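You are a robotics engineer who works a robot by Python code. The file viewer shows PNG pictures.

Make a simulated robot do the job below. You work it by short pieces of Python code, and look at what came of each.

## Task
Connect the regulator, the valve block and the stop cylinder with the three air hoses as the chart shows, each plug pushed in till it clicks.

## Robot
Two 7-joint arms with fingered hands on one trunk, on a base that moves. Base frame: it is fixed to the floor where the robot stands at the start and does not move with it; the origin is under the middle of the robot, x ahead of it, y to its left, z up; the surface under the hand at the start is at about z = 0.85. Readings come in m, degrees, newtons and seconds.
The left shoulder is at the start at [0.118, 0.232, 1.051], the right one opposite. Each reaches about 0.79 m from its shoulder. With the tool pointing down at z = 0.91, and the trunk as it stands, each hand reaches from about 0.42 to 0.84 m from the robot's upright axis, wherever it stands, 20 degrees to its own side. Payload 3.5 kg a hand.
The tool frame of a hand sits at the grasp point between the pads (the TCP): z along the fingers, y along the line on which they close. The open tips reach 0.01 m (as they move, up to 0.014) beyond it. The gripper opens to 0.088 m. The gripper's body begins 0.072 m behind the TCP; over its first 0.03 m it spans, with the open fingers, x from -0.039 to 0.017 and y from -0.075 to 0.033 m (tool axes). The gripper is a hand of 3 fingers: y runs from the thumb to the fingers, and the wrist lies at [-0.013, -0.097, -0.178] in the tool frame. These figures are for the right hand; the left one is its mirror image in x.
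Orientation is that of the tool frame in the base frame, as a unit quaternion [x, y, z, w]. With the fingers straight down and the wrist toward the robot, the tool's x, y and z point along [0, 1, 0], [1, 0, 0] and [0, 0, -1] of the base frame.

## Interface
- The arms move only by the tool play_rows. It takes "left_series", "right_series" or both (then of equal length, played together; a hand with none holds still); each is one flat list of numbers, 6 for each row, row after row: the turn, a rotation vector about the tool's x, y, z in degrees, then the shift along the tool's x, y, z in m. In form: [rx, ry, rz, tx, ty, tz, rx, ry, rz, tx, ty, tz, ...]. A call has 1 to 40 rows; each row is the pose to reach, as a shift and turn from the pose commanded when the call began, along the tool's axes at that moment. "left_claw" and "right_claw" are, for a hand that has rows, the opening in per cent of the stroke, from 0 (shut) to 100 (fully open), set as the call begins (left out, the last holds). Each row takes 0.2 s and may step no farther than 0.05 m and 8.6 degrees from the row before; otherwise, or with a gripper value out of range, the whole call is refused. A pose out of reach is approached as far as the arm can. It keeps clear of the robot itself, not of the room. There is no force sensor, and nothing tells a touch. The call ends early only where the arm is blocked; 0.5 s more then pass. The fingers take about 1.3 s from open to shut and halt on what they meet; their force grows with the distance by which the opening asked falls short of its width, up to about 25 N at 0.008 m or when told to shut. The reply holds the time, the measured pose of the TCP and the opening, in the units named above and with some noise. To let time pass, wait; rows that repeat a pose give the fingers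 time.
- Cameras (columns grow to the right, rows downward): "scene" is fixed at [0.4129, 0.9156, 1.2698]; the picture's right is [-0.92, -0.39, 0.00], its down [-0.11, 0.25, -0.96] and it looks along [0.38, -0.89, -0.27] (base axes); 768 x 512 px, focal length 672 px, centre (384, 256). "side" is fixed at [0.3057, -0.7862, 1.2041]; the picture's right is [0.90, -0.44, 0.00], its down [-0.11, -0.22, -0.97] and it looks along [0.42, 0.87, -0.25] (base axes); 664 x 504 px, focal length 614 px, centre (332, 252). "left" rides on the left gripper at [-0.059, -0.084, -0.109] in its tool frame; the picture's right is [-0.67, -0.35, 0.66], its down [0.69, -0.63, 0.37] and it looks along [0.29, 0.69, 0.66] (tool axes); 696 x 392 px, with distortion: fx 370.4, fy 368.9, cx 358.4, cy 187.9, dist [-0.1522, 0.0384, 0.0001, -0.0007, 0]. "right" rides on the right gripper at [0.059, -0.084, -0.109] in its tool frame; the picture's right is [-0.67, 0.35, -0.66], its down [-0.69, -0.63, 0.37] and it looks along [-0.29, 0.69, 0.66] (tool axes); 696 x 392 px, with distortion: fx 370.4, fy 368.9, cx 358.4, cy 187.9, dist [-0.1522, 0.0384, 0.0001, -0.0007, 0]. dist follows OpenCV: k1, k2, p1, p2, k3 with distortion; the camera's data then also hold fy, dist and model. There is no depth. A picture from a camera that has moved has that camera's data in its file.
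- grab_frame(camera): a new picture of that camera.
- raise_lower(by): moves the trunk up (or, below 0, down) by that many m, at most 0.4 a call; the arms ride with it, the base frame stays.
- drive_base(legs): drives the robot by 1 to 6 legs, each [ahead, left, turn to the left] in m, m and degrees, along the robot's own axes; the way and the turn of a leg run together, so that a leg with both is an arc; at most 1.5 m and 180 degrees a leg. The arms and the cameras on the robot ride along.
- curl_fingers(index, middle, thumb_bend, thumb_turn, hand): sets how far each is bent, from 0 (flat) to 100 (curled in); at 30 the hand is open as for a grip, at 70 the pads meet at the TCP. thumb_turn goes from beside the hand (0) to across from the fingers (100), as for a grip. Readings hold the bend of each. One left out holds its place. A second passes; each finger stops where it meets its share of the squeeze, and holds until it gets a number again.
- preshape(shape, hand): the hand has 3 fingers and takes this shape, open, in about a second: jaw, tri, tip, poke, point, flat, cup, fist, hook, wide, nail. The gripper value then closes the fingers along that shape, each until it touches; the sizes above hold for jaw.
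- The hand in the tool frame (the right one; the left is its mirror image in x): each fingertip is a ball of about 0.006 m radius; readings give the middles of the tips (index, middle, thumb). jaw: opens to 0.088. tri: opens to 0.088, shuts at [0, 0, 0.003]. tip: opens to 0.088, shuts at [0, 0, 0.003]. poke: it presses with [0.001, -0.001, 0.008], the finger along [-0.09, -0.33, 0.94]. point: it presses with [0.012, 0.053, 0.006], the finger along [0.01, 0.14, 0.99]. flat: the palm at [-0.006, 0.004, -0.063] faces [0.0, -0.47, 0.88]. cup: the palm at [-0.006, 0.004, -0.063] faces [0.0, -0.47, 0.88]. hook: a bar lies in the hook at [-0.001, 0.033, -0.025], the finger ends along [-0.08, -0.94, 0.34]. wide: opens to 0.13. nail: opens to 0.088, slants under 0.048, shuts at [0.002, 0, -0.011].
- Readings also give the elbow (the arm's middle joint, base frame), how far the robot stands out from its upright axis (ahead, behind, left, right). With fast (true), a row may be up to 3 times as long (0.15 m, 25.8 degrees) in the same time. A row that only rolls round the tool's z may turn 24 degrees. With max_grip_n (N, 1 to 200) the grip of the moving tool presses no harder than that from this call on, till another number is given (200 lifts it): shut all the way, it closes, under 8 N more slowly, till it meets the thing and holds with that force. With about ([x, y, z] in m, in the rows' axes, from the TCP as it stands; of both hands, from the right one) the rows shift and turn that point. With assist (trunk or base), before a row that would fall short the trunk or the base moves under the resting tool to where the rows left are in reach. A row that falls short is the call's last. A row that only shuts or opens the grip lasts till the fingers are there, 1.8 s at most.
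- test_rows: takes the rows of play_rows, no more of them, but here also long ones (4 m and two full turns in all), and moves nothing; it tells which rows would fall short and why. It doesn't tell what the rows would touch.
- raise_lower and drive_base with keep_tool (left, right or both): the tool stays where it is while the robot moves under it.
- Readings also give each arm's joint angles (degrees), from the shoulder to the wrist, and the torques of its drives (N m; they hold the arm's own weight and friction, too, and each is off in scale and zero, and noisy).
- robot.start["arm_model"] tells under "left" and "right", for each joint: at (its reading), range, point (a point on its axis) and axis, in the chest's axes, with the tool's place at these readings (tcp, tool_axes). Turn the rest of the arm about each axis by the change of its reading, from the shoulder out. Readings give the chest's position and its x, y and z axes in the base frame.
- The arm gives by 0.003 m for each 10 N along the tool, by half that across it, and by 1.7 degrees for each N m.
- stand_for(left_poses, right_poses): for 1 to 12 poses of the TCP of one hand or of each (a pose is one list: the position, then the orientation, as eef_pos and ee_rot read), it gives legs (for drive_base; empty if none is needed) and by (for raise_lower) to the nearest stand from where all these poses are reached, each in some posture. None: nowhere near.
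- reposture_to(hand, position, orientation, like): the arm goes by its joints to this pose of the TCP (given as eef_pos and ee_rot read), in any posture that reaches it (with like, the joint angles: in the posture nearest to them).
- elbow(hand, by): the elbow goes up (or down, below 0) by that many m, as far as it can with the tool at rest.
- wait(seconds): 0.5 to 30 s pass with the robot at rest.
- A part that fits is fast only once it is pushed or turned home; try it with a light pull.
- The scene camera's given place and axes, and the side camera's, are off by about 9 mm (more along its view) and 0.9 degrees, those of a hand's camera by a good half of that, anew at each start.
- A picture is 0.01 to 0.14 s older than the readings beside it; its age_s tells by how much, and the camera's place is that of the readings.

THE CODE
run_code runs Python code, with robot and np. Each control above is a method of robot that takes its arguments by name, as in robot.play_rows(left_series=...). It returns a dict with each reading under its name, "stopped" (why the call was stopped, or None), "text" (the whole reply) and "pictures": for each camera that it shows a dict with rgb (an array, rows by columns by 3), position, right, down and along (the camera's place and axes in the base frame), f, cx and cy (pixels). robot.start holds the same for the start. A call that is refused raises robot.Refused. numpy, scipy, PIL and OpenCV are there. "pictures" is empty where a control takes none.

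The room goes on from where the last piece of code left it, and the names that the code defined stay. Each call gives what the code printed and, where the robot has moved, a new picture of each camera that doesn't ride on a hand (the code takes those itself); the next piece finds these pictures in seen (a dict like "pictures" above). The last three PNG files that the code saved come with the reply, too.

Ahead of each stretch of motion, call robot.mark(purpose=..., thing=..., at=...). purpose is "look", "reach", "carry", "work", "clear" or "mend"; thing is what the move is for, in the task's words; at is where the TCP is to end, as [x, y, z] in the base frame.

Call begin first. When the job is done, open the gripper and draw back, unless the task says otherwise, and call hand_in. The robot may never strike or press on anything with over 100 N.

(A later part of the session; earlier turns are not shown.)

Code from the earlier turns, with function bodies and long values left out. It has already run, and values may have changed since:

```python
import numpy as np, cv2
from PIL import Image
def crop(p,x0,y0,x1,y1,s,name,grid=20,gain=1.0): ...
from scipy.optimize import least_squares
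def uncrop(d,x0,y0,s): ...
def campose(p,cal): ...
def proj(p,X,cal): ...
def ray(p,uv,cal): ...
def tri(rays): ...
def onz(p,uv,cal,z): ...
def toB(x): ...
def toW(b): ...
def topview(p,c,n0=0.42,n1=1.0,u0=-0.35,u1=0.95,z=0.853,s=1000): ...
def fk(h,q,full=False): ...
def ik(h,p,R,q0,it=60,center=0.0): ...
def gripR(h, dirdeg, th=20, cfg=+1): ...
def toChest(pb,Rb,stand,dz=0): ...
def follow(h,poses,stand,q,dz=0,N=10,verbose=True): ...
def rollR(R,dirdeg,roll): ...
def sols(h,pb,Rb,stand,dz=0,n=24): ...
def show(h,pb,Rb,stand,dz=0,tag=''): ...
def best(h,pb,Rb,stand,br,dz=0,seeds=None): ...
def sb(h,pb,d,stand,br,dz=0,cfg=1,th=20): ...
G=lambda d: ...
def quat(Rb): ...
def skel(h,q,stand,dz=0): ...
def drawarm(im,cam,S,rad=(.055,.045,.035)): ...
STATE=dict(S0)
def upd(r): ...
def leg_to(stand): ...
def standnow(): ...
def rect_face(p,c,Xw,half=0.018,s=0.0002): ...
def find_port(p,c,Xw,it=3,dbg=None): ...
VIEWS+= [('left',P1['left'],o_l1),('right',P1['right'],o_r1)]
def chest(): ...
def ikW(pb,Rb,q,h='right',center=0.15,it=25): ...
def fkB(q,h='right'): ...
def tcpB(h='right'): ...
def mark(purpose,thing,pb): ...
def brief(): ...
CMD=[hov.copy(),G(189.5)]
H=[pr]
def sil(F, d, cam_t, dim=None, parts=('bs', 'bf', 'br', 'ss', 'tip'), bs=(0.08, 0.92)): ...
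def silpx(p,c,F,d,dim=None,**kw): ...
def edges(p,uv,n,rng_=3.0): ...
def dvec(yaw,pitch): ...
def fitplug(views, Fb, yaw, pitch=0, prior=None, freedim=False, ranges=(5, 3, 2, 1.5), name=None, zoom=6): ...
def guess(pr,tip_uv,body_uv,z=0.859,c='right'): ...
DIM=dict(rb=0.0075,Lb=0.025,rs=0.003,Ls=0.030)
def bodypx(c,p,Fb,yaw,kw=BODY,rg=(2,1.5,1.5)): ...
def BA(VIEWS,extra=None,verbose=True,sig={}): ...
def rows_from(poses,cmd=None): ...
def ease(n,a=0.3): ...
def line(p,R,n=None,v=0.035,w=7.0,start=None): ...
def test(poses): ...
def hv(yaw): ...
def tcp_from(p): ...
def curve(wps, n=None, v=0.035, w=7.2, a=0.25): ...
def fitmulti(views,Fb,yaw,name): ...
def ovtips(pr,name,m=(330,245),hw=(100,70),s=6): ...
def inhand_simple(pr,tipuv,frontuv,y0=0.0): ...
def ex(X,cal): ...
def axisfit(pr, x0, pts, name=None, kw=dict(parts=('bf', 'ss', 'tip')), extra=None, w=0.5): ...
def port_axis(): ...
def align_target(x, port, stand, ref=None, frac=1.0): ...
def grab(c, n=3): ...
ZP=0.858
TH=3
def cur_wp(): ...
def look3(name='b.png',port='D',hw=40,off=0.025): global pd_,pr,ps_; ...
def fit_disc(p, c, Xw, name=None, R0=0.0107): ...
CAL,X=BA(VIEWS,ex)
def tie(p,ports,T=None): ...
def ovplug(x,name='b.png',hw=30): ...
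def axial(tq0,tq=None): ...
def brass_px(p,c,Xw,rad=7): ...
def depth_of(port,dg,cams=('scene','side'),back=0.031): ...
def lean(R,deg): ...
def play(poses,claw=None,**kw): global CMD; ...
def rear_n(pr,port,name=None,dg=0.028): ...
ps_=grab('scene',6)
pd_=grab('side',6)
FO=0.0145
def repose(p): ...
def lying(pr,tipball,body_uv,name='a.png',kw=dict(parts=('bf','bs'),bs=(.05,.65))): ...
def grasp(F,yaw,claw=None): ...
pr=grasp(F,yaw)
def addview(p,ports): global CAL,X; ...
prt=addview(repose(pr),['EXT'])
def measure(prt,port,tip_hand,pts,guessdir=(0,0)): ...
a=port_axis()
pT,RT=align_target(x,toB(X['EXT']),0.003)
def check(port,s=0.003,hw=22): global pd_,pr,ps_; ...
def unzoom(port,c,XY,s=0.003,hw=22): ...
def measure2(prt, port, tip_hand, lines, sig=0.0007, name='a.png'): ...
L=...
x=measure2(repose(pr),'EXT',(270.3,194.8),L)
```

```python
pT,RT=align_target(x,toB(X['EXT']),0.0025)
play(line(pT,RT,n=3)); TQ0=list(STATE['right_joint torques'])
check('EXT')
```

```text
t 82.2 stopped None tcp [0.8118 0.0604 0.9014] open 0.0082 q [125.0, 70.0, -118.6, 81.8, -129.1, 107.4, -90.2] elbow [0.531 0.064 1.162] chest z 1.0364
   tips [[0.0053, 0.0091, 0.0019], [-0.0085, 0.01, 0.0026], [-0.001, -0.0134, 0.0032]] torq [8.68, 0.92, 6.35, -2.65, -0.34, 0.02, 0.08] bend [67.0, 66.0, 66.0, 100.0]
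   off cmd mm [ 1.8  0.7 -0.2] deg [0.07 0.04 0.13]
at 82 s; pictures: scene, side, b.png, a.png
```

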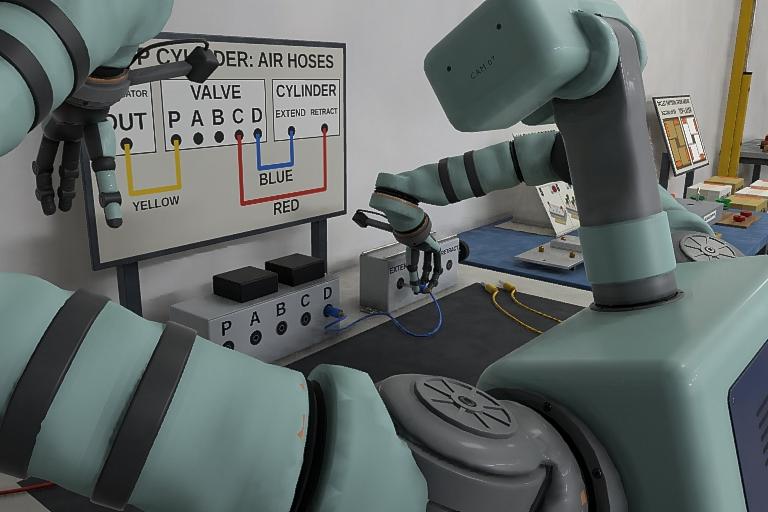

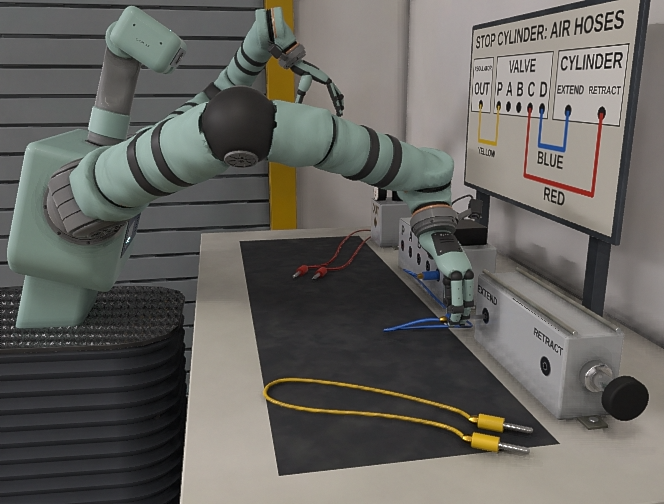

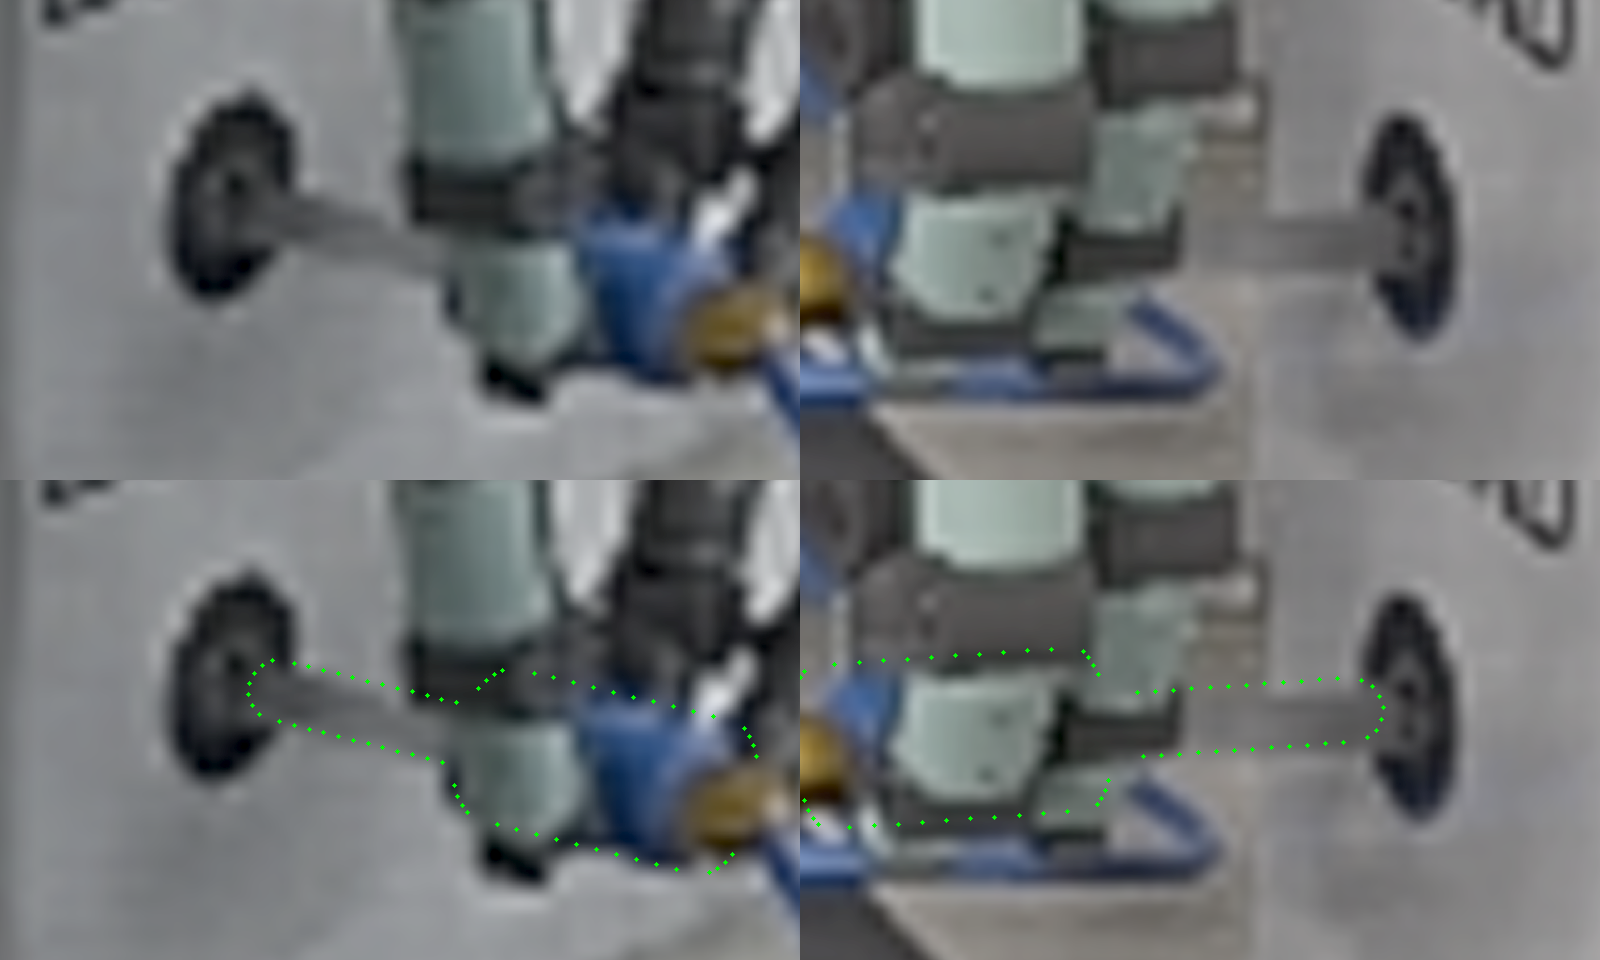

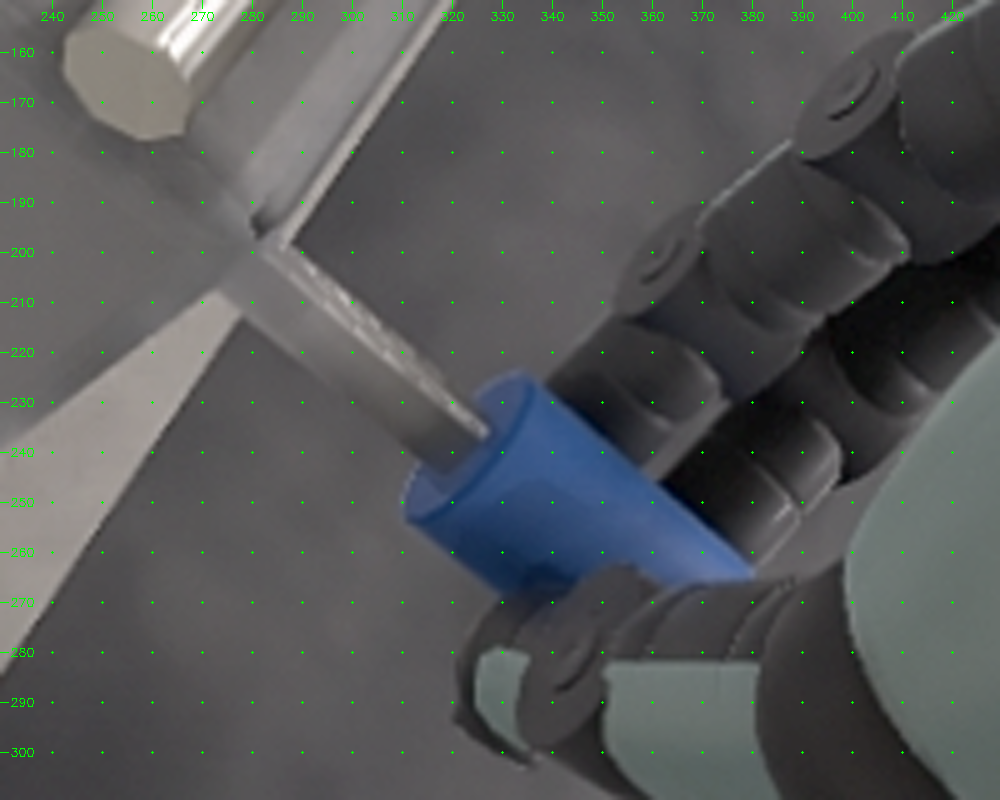

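```python
mark('work','second blue hose plug into cylinder port EXTEND',[0.843,0.061,0.902])
p=CMD[0]+[0,0.0005,0.0007]
play([(p,CMD[1])]+line(p+a*0.0115,CMD[1],n=5,start=(p,CMD[1]))); axial(TQ0)
look3(port='EXT',off=0.02,hw=25); depth_of('EXT',0.009)
```

```text
t 83.6 stopped None tcp [0.8213 0.0604 0.9025] open 0.0115 q [124.3, 68.1, -118.3, 78.5, -128.4, 107.1, -91.5] elbow [0.538 0.074 1.157] chest z 1.0364
   tips [[0.0055, 0.0105, 0.0035], [-0.0085, 0.01, 0.0026], [0.0, -0.0126, 0.0017]] torq [9.01, 1.19, 6.45, -2.43, -0.47, -0.09, 0.14] bend [68.0, 66.0, 64.0, 100.0]
   off cmd mm [-0.2  0.1  0.2] deg [0.05 0.15 0.13]
   J [ 0.187 -0.142  0.172 -0.131 -0.096 -0.158  0.029] dtau [ 0.33  0.27  0.1   0.22 -0.13 -0.11  0.06] push N 0.9
tcp by camera [0.8201 0.0609 0.9034] port px [280.0287 204.8004]
    scene nut px [422.69 288.02] depth mm 10.7 off px [-0.1  0.4]
    side nut px [449.47 317.07] depth mm 9.4 off px [0.  0.6]
at 84 s; pictures: scene, side, b.png, a.png
```

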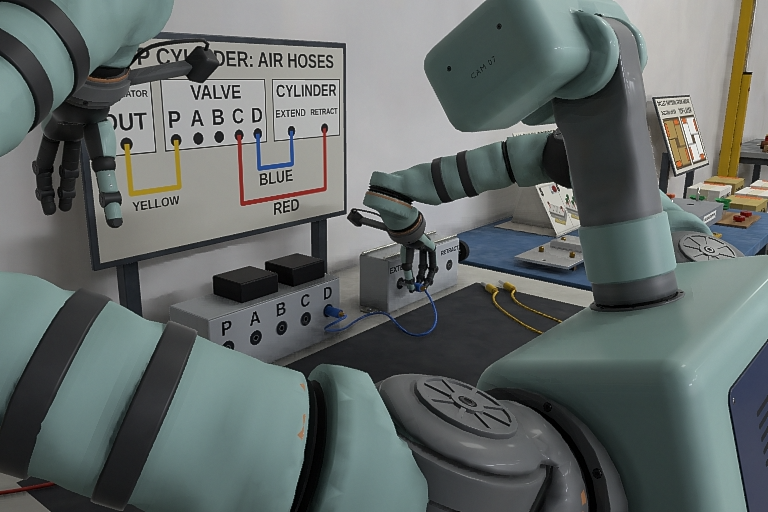

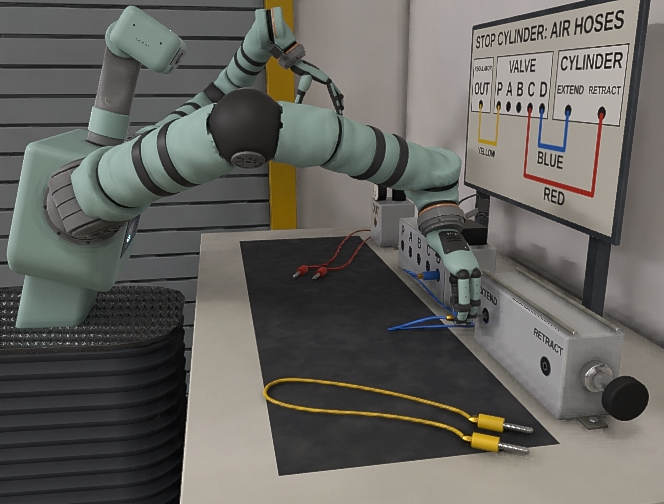

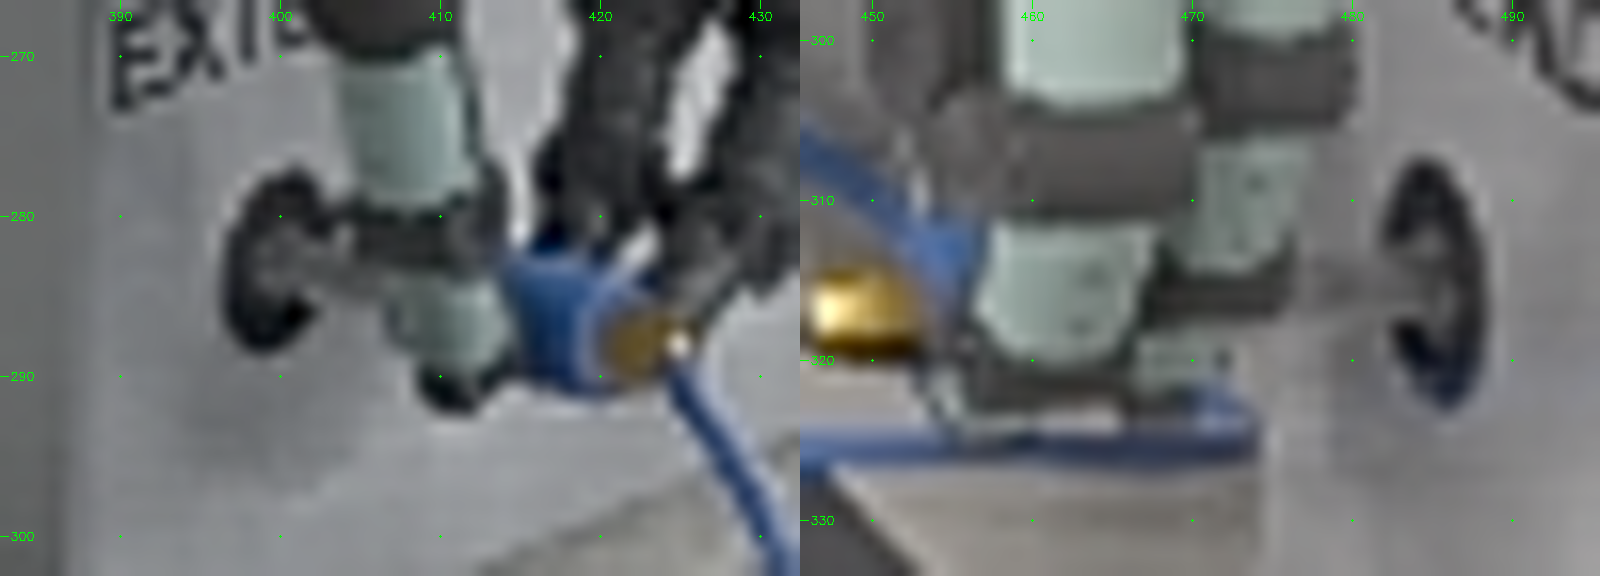

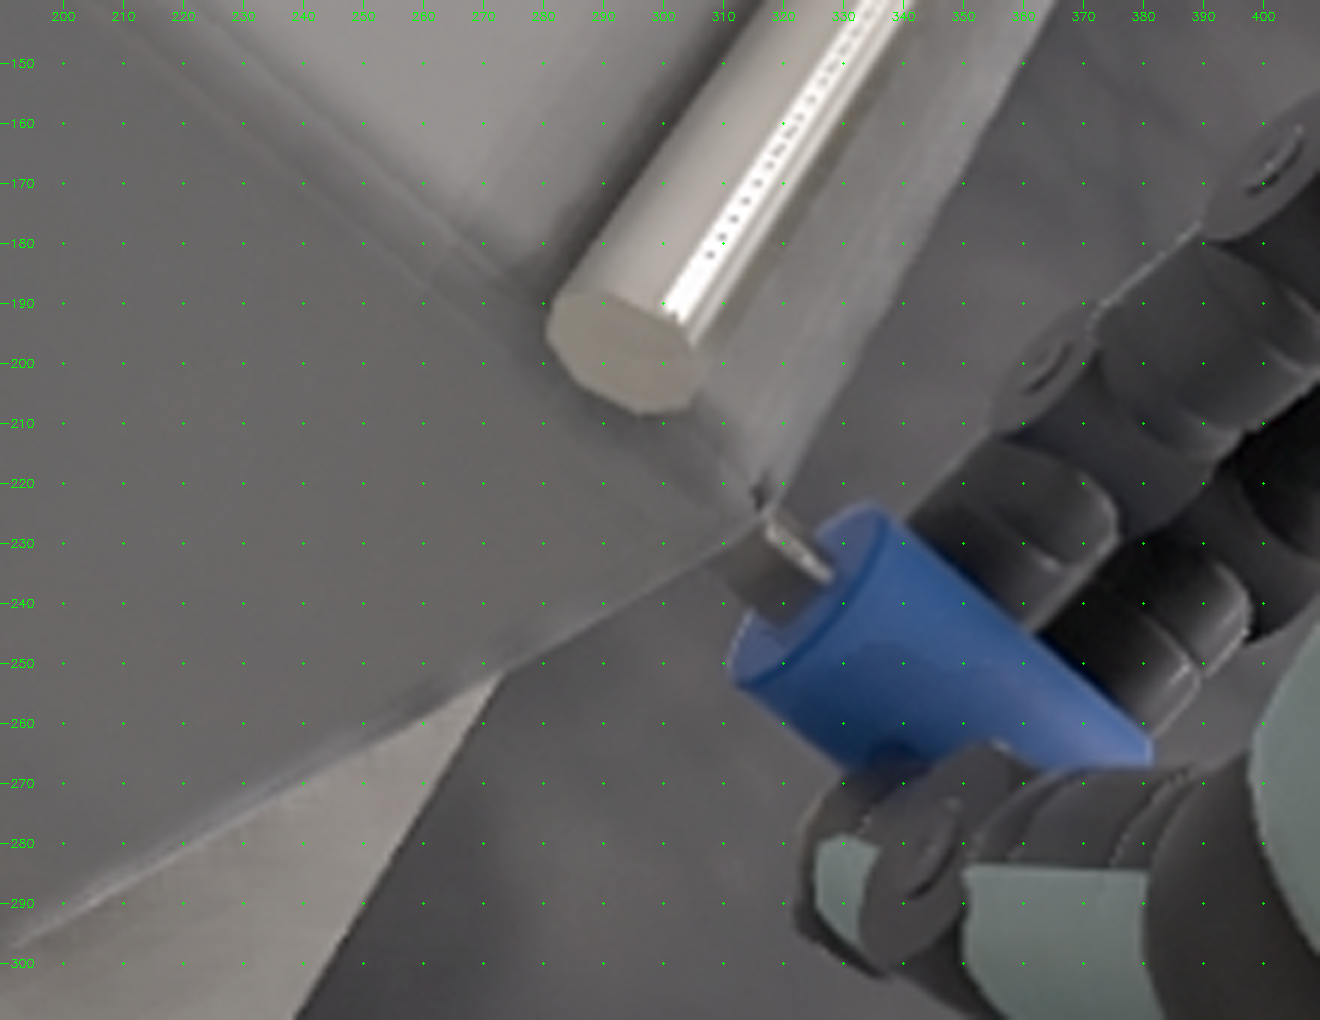

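```python
def pushhome(port,dist,lean_to=13,n=11):
    p0,R0=CMD; dl=lean_to-cur_wp()[4]; S=ease(n,.25)
    ps=[(p0+a*dist*s,lean(R0,dl*np.clip((s-.15)/.7,0,1))) for s in S]
    play(ps,claw=0,max_grip_n=25); axial(TQ0)
pushhome('EXT',0.030)
look3(port='EXT',off=0.02,hw=25); depth_of('EXT',0.03)
```

```text
t 86.2 stopped None tcp [0.8455 0.06   0.903 ] open 0.0078 q [121.4, 69.1, -114.5, 79.3, -131.6, 99.9, -80.9] elbow [0.536 0.065 1.15 ] chest z 1.0374
   tips [[0.0062, 0.0092, 0.0037], [-0.0112, 0.0101, 0.0025], [-0.0051, -0.0125, 0.0026]] torq [12.13, -0.56, 11.6, -4.87, -2.52, -3.76, 0.47] bend [69.0, 67.0, 64.0, 100.0]
   off cmd mm [-6.  -0.5  0.7] deg [-0.1   0.61 -0.2 ]
   J [ 0.188 -0.145  0.169 -0.12  -0.096 -0.156  0.027] dtau [ 3.45 -1.48  5.25 -2.22 -2.18 -3.78  0.39] push N 22.9
tcp by camera [0.8447 0.0611 0.9022] port px [327.318  245.3117]
    scene nut px [413.44 285.93] depth mm 30.8 off px [-0.1  0.3]
    side nut px [464.36 316.83] depth mm 30.7 off px [-0.  -0.2]
at 86 s; pictures: scene, side, b.png, a.png
```

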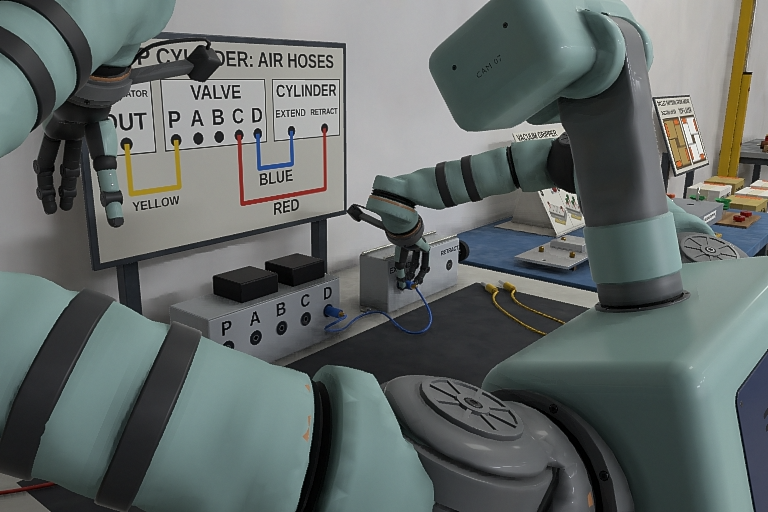

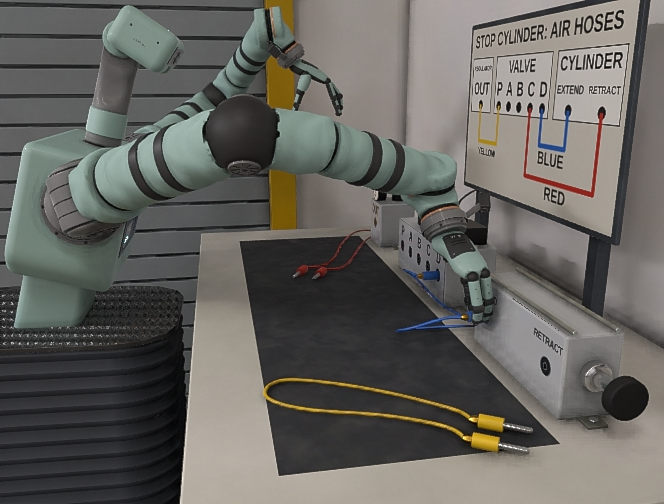

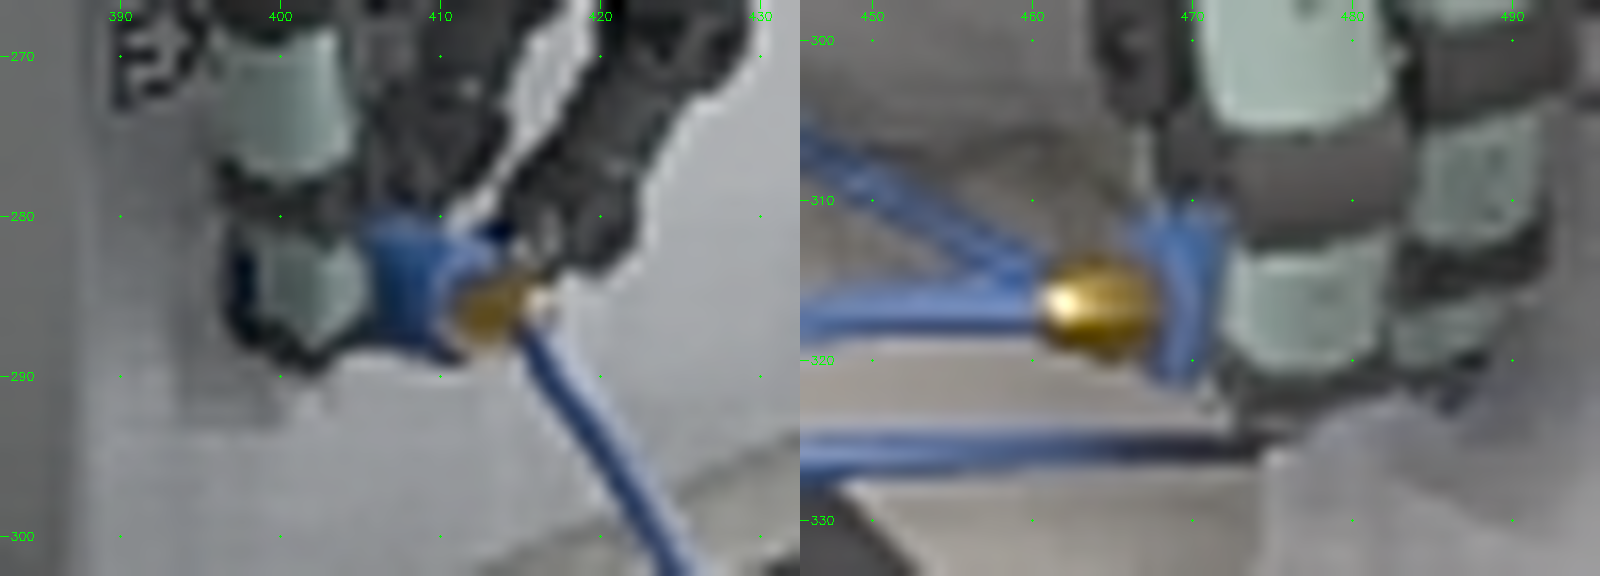

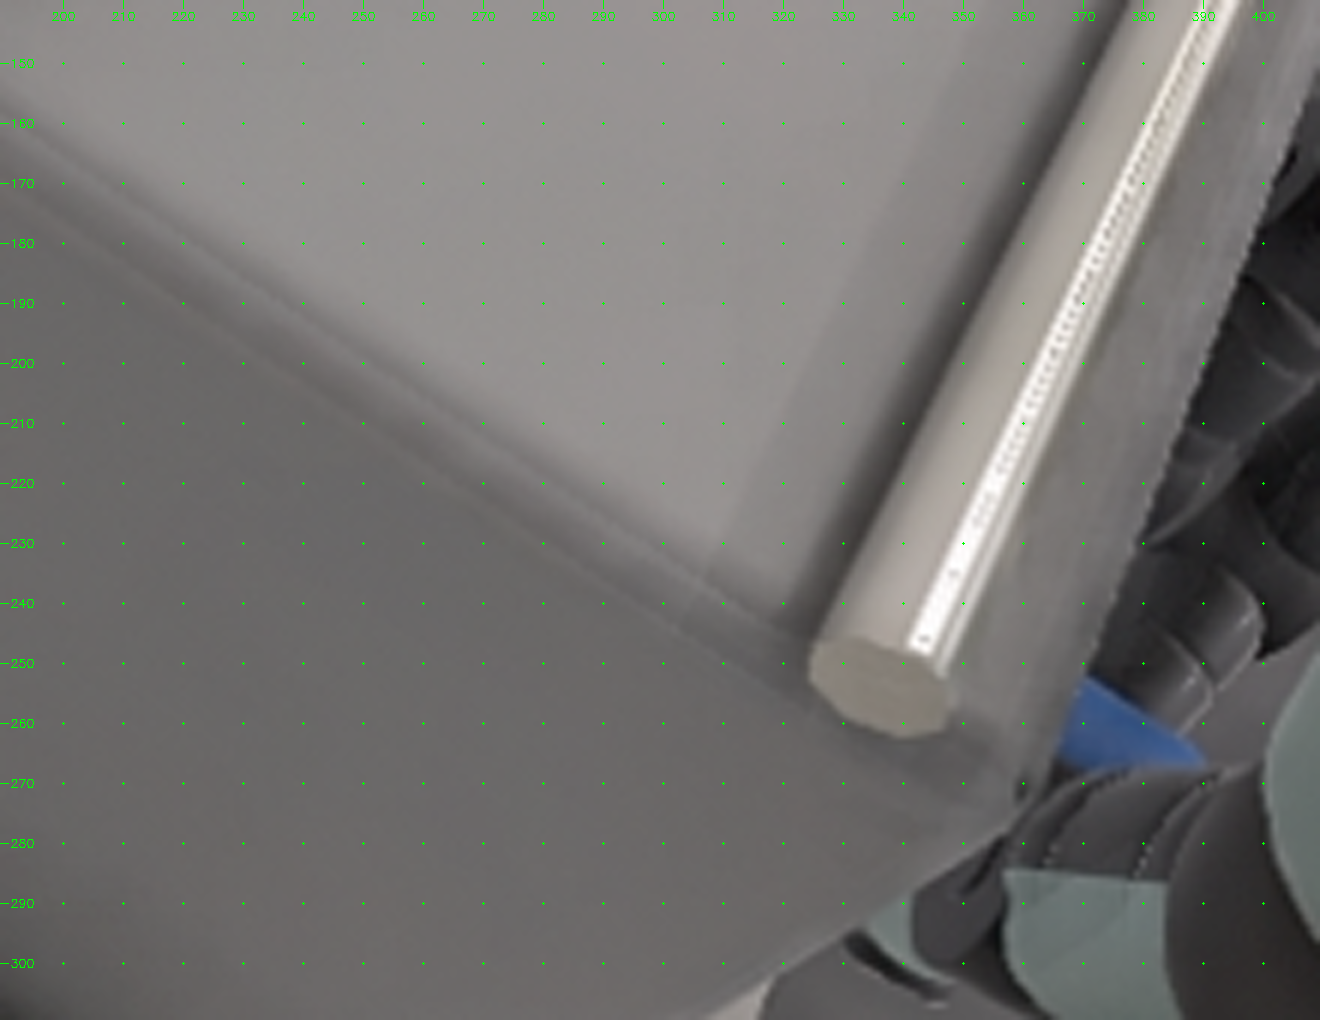

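```python
def letgo(port,thing,back=0.012):
    global ps_,pd_
    play(line(CMD[0]-a*back,CMD[1],n=4)); axial(TQ0)
    ps_=grab('scene',4); pd_=grab('side',4)
    try: depth_of(port,0.03)
    except Exception as e: print(e)
    p=CMD[0].copy(); t=toB(X[port])-a*0.040+[0,0,0.012]; mark('clear',thing,t)
    play([(p+a*0.001,CMD[1])]*3+line(t,CMD[1],n=5),claw=32)
    look3(port=port,off=0.02,hw=25); rear_n(repose(pr),port,'c.png',0.03)
letgo('EXT','second blue hose plug in EXTEND')
```

```text
t 87.2 stopped None tcp [0.8427 0.0615 0.9022] open 0.0073 q [122.3, 70.7, -114.7, 82.4, -132.6, 100.1, -79.5] elbow [0.531 0.061 1.155] chest z 1.0361
   tips [[0.0074, 0.0074, 0.0028], [-0.0112, 0.0101, 0.0025], [-0.0022, -0.0126, 0.0021]] torq [8.58, 1.37, 6.8, -1.31, 0.08, 0.54, 0.02] bend [68.0, 67.0, 64.0, 100.0]
   off cmd mm [ 3.2  1.1 -0.1] deg [0.02 0.28 0.04]
   J [ 0.187 -0.143  0.172 -0.126 -0.101 -0.156  0.027] dtau [-0.1   0.45  0.45  1.34  0.42  0.52 -0.06] push N -3.5
    scene nut px [413.16 286.32] depth mm 31.2 off px [ 0.  -0.2]
    side nut px [464.61 317.21] depth mm 31.1 off px [-0.  -0.6]
t 89.1 stopped None tcp [0.8167 0.0623 0.9144] open 0.0288 q [125.7, 75.0, -116.0, 89.9, -134.3, 102.9, -78.4] elbow [0.511 0.047 1.165] chest z 1.0373
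   tips [[0.0051, 0.0207, 0.0031], [-0.0102, 0.0199, 0.003], [0.0, -0.0205, 0.0023]] torq [8.02, 0.03, 7.44, -2.26, -0.28, 0.02, 0.1] bend [58.0, 57.0, 57.0, 100.0]
   off cmd mm [ 1.  -0.1  1.9] deg [0.04 0.17 0.04]
tcp by camera [0.8166 0.0631 0.9158] port px [260.2247 217.7279]
   body front by its rear rim [0.8546 0.0625 0.9004] depth mm 29.0
at 89 s; pictures: scene, side, b.png, a.png, c.png
```

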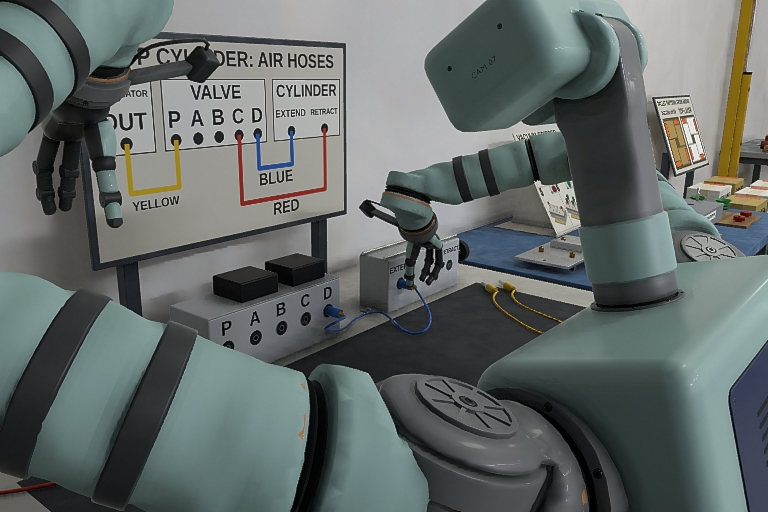

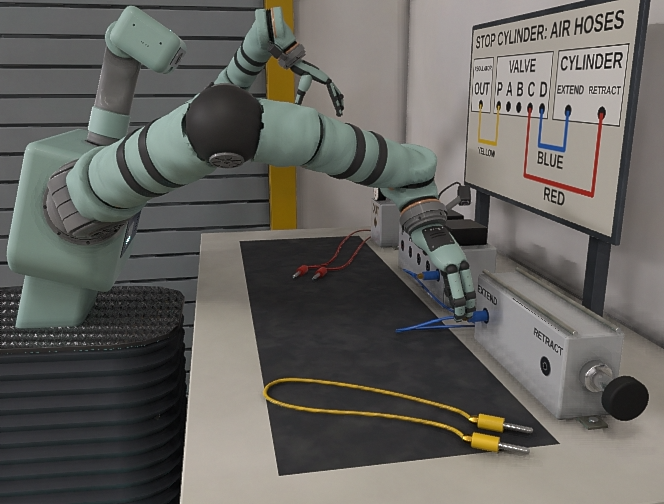

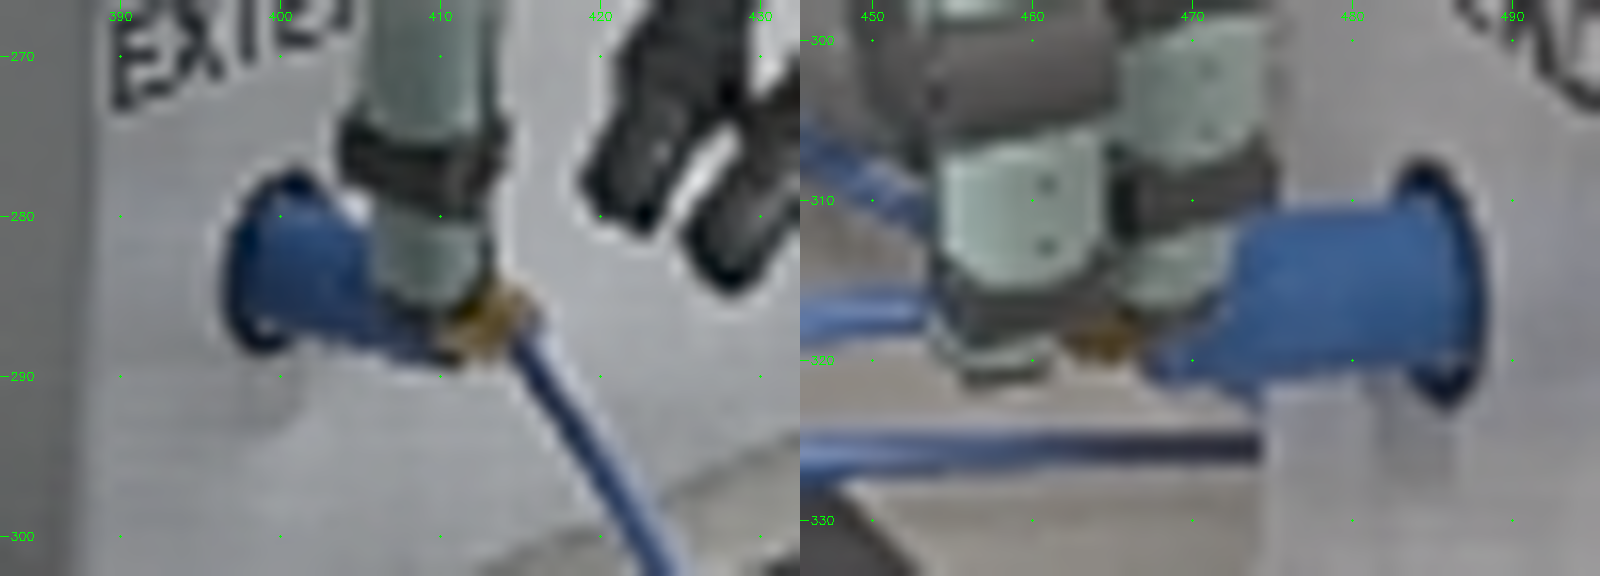

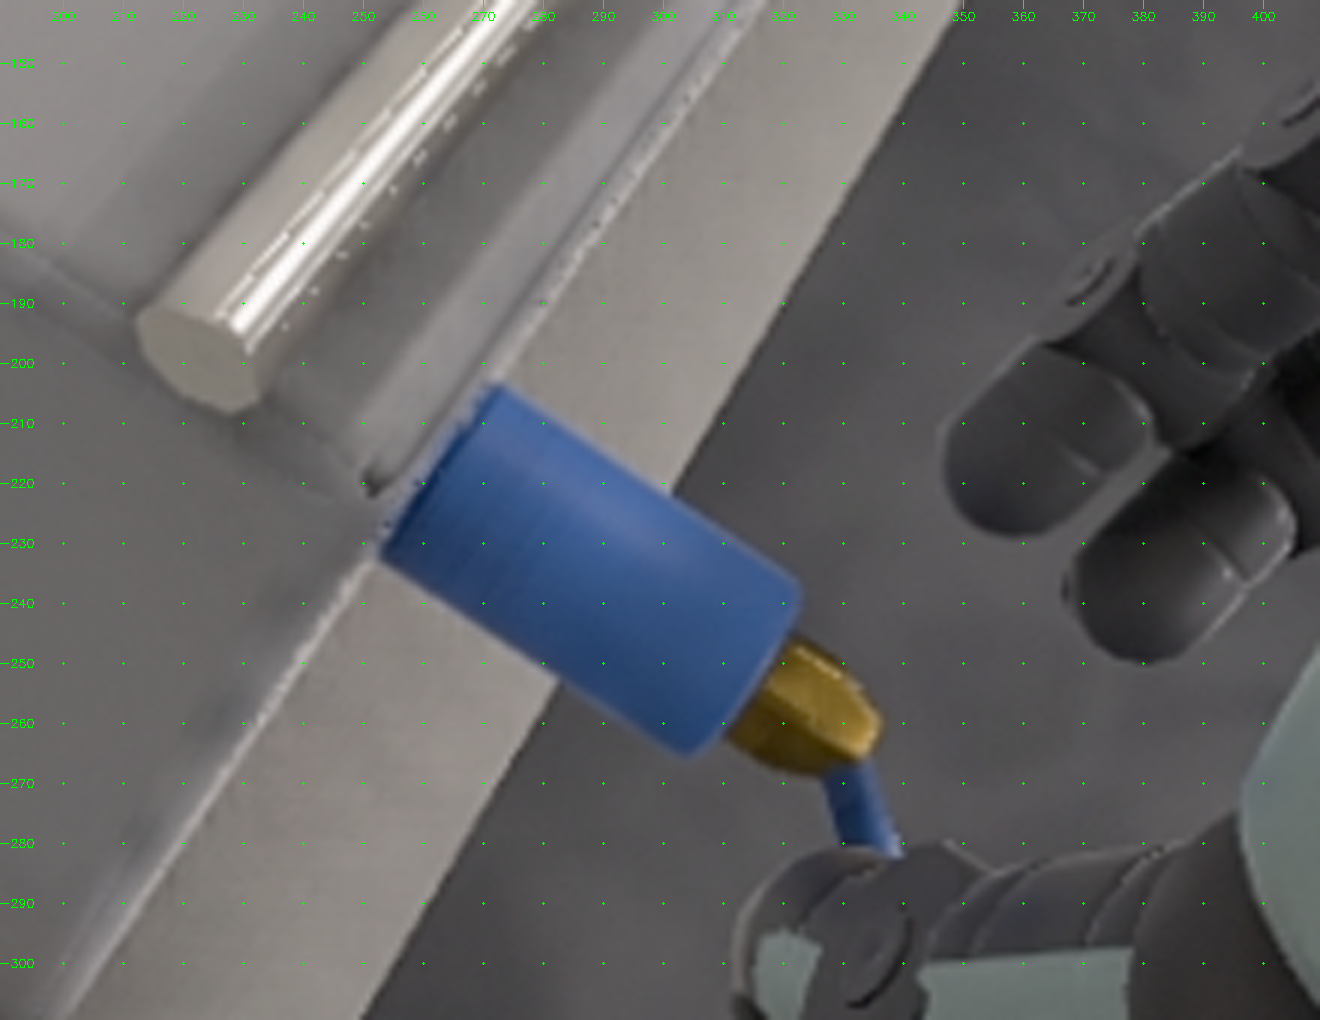

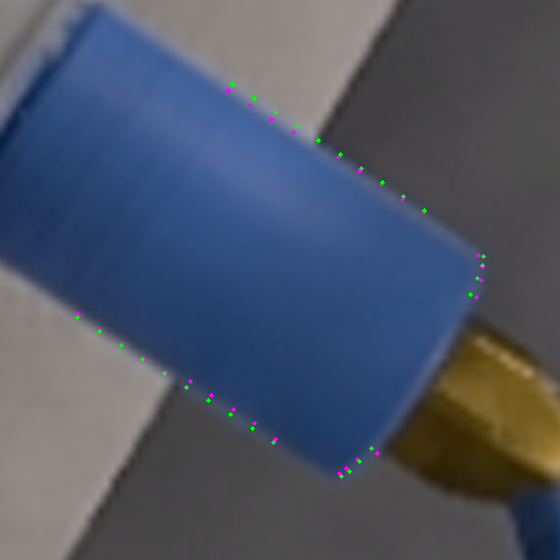

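```python
r1=toB(X['r1']); d=toB(X['r1t'])-r1; yaw=np.degrees(np.arctan2(d[1],d[0]))%360; F=r1+hv(yaw)*0.0127; gp=F-hv(yaw)*FO; gp[2]=0.859; print(gp,yaw)
w0=cur_wp(); print(w0)
ps=curve([w0,[0.785,0.08,0.95,348,10],[0.705,0.25,0.965,295,5],[gp[0]-.004,gp[1]-.02,0.925,252,3],[gp[0],gp[1],0.888,yaw,TH]],w=7.8,v=.04,a=.25)
print(len(ps)); t=robot.test_rows(right_series=rows_from(ps+[(gp,ps[-1][1])]))['text']; print(t)
q=np.array(STATE['right_joint angles'])
for p,R in ps[::3]+ps[-1:]+[(gp,ps[-1][1])]:
    q,e,m=ikW(p,R,q,it=12,center=0.05); print(p.round(3),q.round(0),round(e,4),round(m))
if t.startswith('every'):
    mark('reach','red hose plug',gp)
    play(ps,claw=31)
    pr=grab('right',3); H.append(pr); print(tcp_from(pr)[0]); crop(pr,150,130,450,392,4,'a.png',grid=20,gain=1.3)
```

```text
[0.689  0.4403 0.859 ] 240.52035879162733
[np.float64(0.815628871383712), np.float64(0.06239284170110151), np.float64(0.9124515858233267), np.float64(357.4651666592042), np.float64(12.986596091596896)]
19
every row is in reach
right fingertips at the last pose, as now bent (base frame): [[0.764, 0.251, 0.856], [0.774, 0.261, 0.856], [0.796, 0.225, 0.857]]
[0.812 0.064 0.917] [ 126.   74. -116.   89. -135.  105.  -78.] 0.0 29
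[0.771 0.096 0.954] [ 134.   71. -119.   91. -132.  124.  -77.] 0.0 28
[0.731 0.166 0.963] [ 135.   63. -118.   89. -124.  141.  -63.] 0.0 23
[0.706 0.247 0.965] [ 131.   56. -109.   84. -114.  151.  -41.] 0.0 13
[0.691 0.344 0.953] [ 118.   48.  -87.   79. -104.  147.   -3.] 0.0 17
[0.685 0.422 0.923] [105.  40. -69.  78. -98. 131.  38.] 0.0 33
[0.689 0.44  0.888] [ 98.  38. -64.  78. -98. 122.  53.] 0.0 42
[0.689 0.44  0.888] [ 98.  38. -64.  78. -98. 122.  53.] 0.0 42
[0.689 0.44  0.859] [ 96.  37. -66.  78. -99. 119.  53.] 0.0 45
t 94.0 stopped None tcp [0.6903 0.4392 0.8888] open 0.0286 q [104.7, 41.2, -74.5, 80.0, -86.1, 113.2, 54.5] elbow [0.612 0.177 1.065] chest z 1.0361
   tips [[0.0051, 0.0207, 0.0031], [-0.0093, 0.0187, 0.0034], [0.0, -0.0205, 0.0023]] torq [9.57, 3.89, 8.75, -0.06, 0.27, 0.23, 0.12] bend [58.0, 58.0, 57.0, 100.0]
   off cmd mm [ 1.3 -1.1  0.8] deg [-0.08 -0.09 -0.1 ]
[0.6904 0.4394 0.8885]
at 94 s; pictures: scene, side, a.png
```

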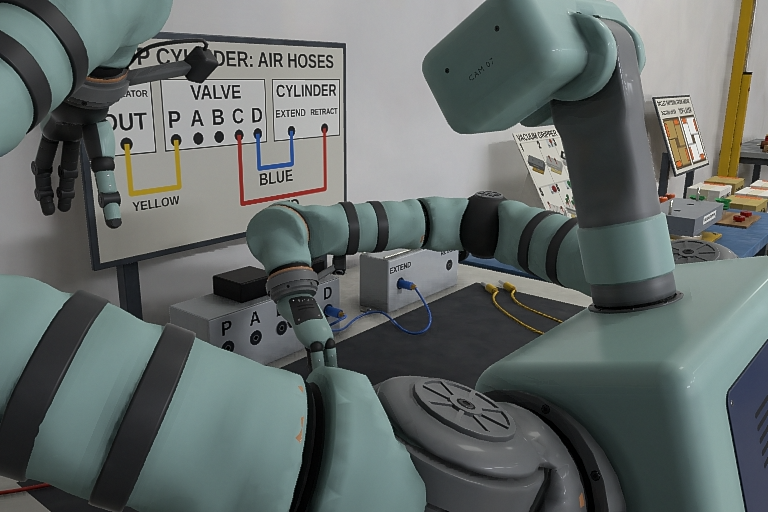

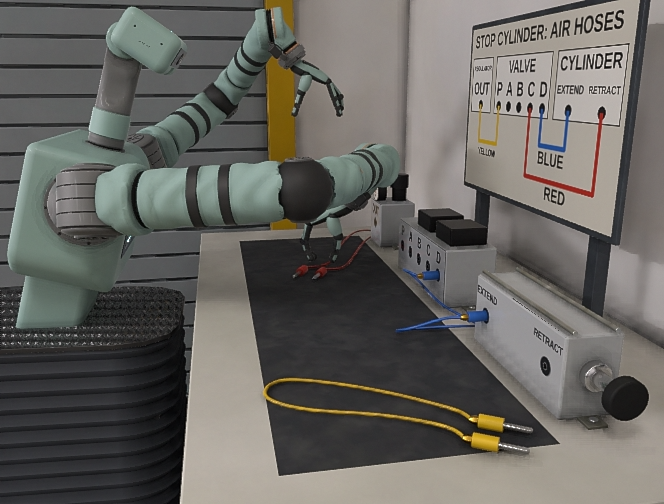

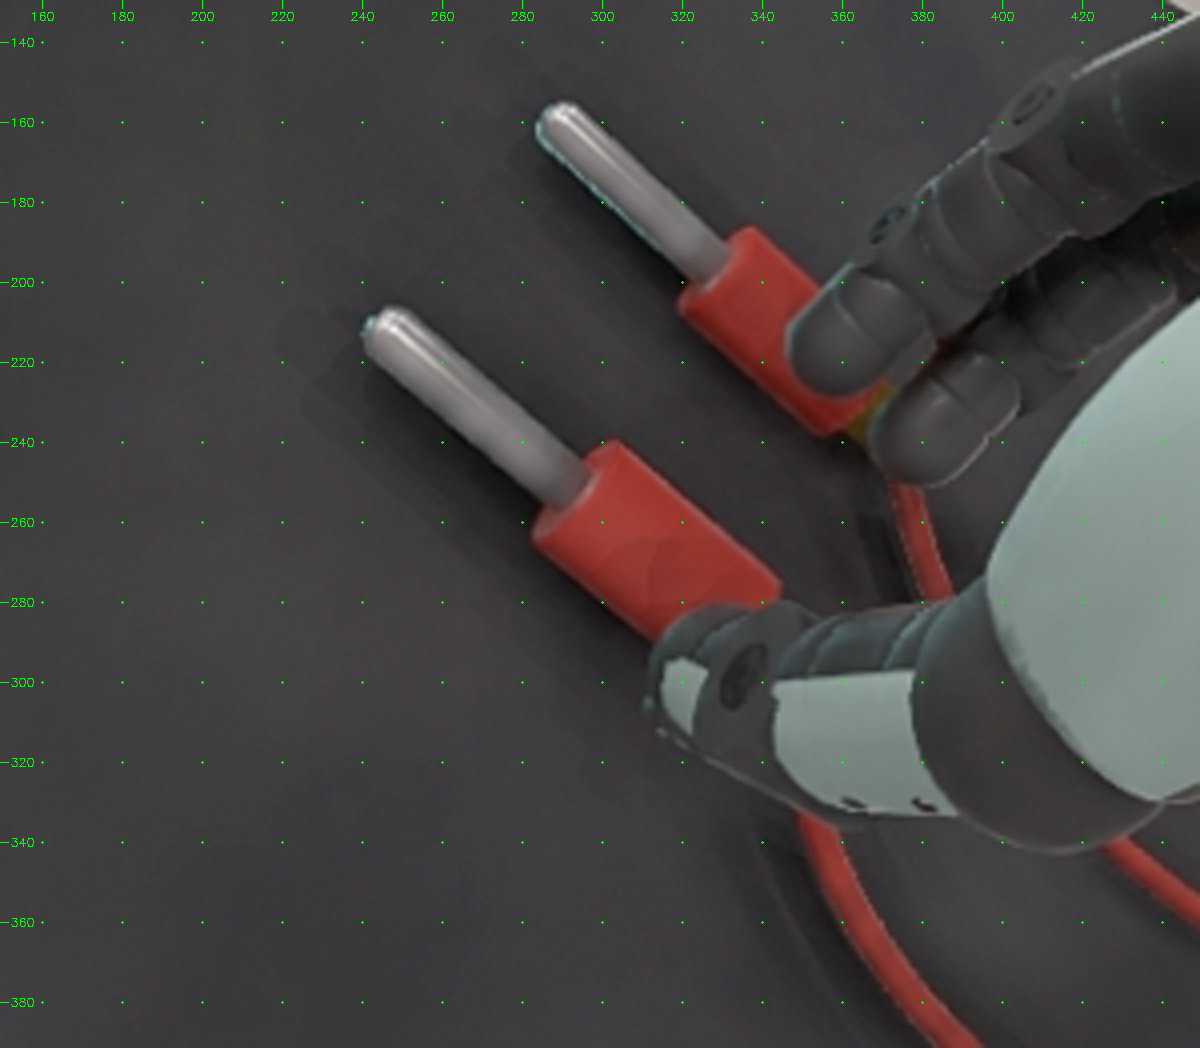

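```python
F,yaw=lying(pr,np.array([246.7,212.5]),(313,268))
def grasp(F,yaw,claw=None,side=0.0):
    p_=np.mean([tcp_from(pr)[0],tcpB()[0],CMD[0]],0); off=CMD[0]-p_; off[2]=0
    gp=F-hv(yaw)*FO+hv(yaw+90)*side+off; gp[2]=0.8588; w0=cur_wp()
    if abs(w0[3]-yaw)>180: w0[3]+=360*np.sign(yaw-w0[3])
    play(curve([w0,[gp[0],gp[1],0.872,yaw,TH],[*gp,yaw,TH]],n=5,a=.4),claw=claw)
    q=grab('right',2); p_,R_=tcp_from(q); crop(q,230,150,430,320,5,'b.png',grid=10,gain=1.4)
    x=fitplug([('right',q,dict(parts=('bf','bs'),bs=(.05,.6)))],F,yaw,prior=lambda x:[(x[2]-ZP)/1e-5,x[4]/1e-4]); f=R_.T@(x[:3]-p_)*1e3
    print('by camera',p_,'front in tool',f); return q,f
pr,f=grasp(F,yaw,side=0.0007)
Image.fromarray(np.hstack([crop(seen['scene'],300,290,380,350,10,None,grid=10,gain=1.5),crop(seen['side'],385,250,465,310,10,None,grid=10,gain=1.5)])).save('c.png')
```

```text
front [0.6819 0.4291 0.858 ] yaw 240.3
t 95.4 stopped None tcp [0.6884 0.4399 0.8594] open 0.0283 q [101.9, 40.4, -75.2, 80.4, -86.9, 110.3, 55.0] elbow [0.615 0.177 1.048] chest z 1.0361
   tips [[0.0051, 0.0207, 0.0031], [-0.0093, 0.0187, 0.0034], [0.0, -0.0205, 0.0023]] torq [10.22, 3.71, 8.22, 0.47, 0.25, 0.2, 0.11] bend [58.0, 58.0, 57.0, 100.0]
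   off cmd mm [-0.4 -2.   0.6] deg [-0.15  0.    0.09]
by camera [0.6875 0.4409 0.8595] front in tool [13.5327 -0.8407  2.2375]
at 96 s; pictures: scene, side, a.png, b.png, c.png
```

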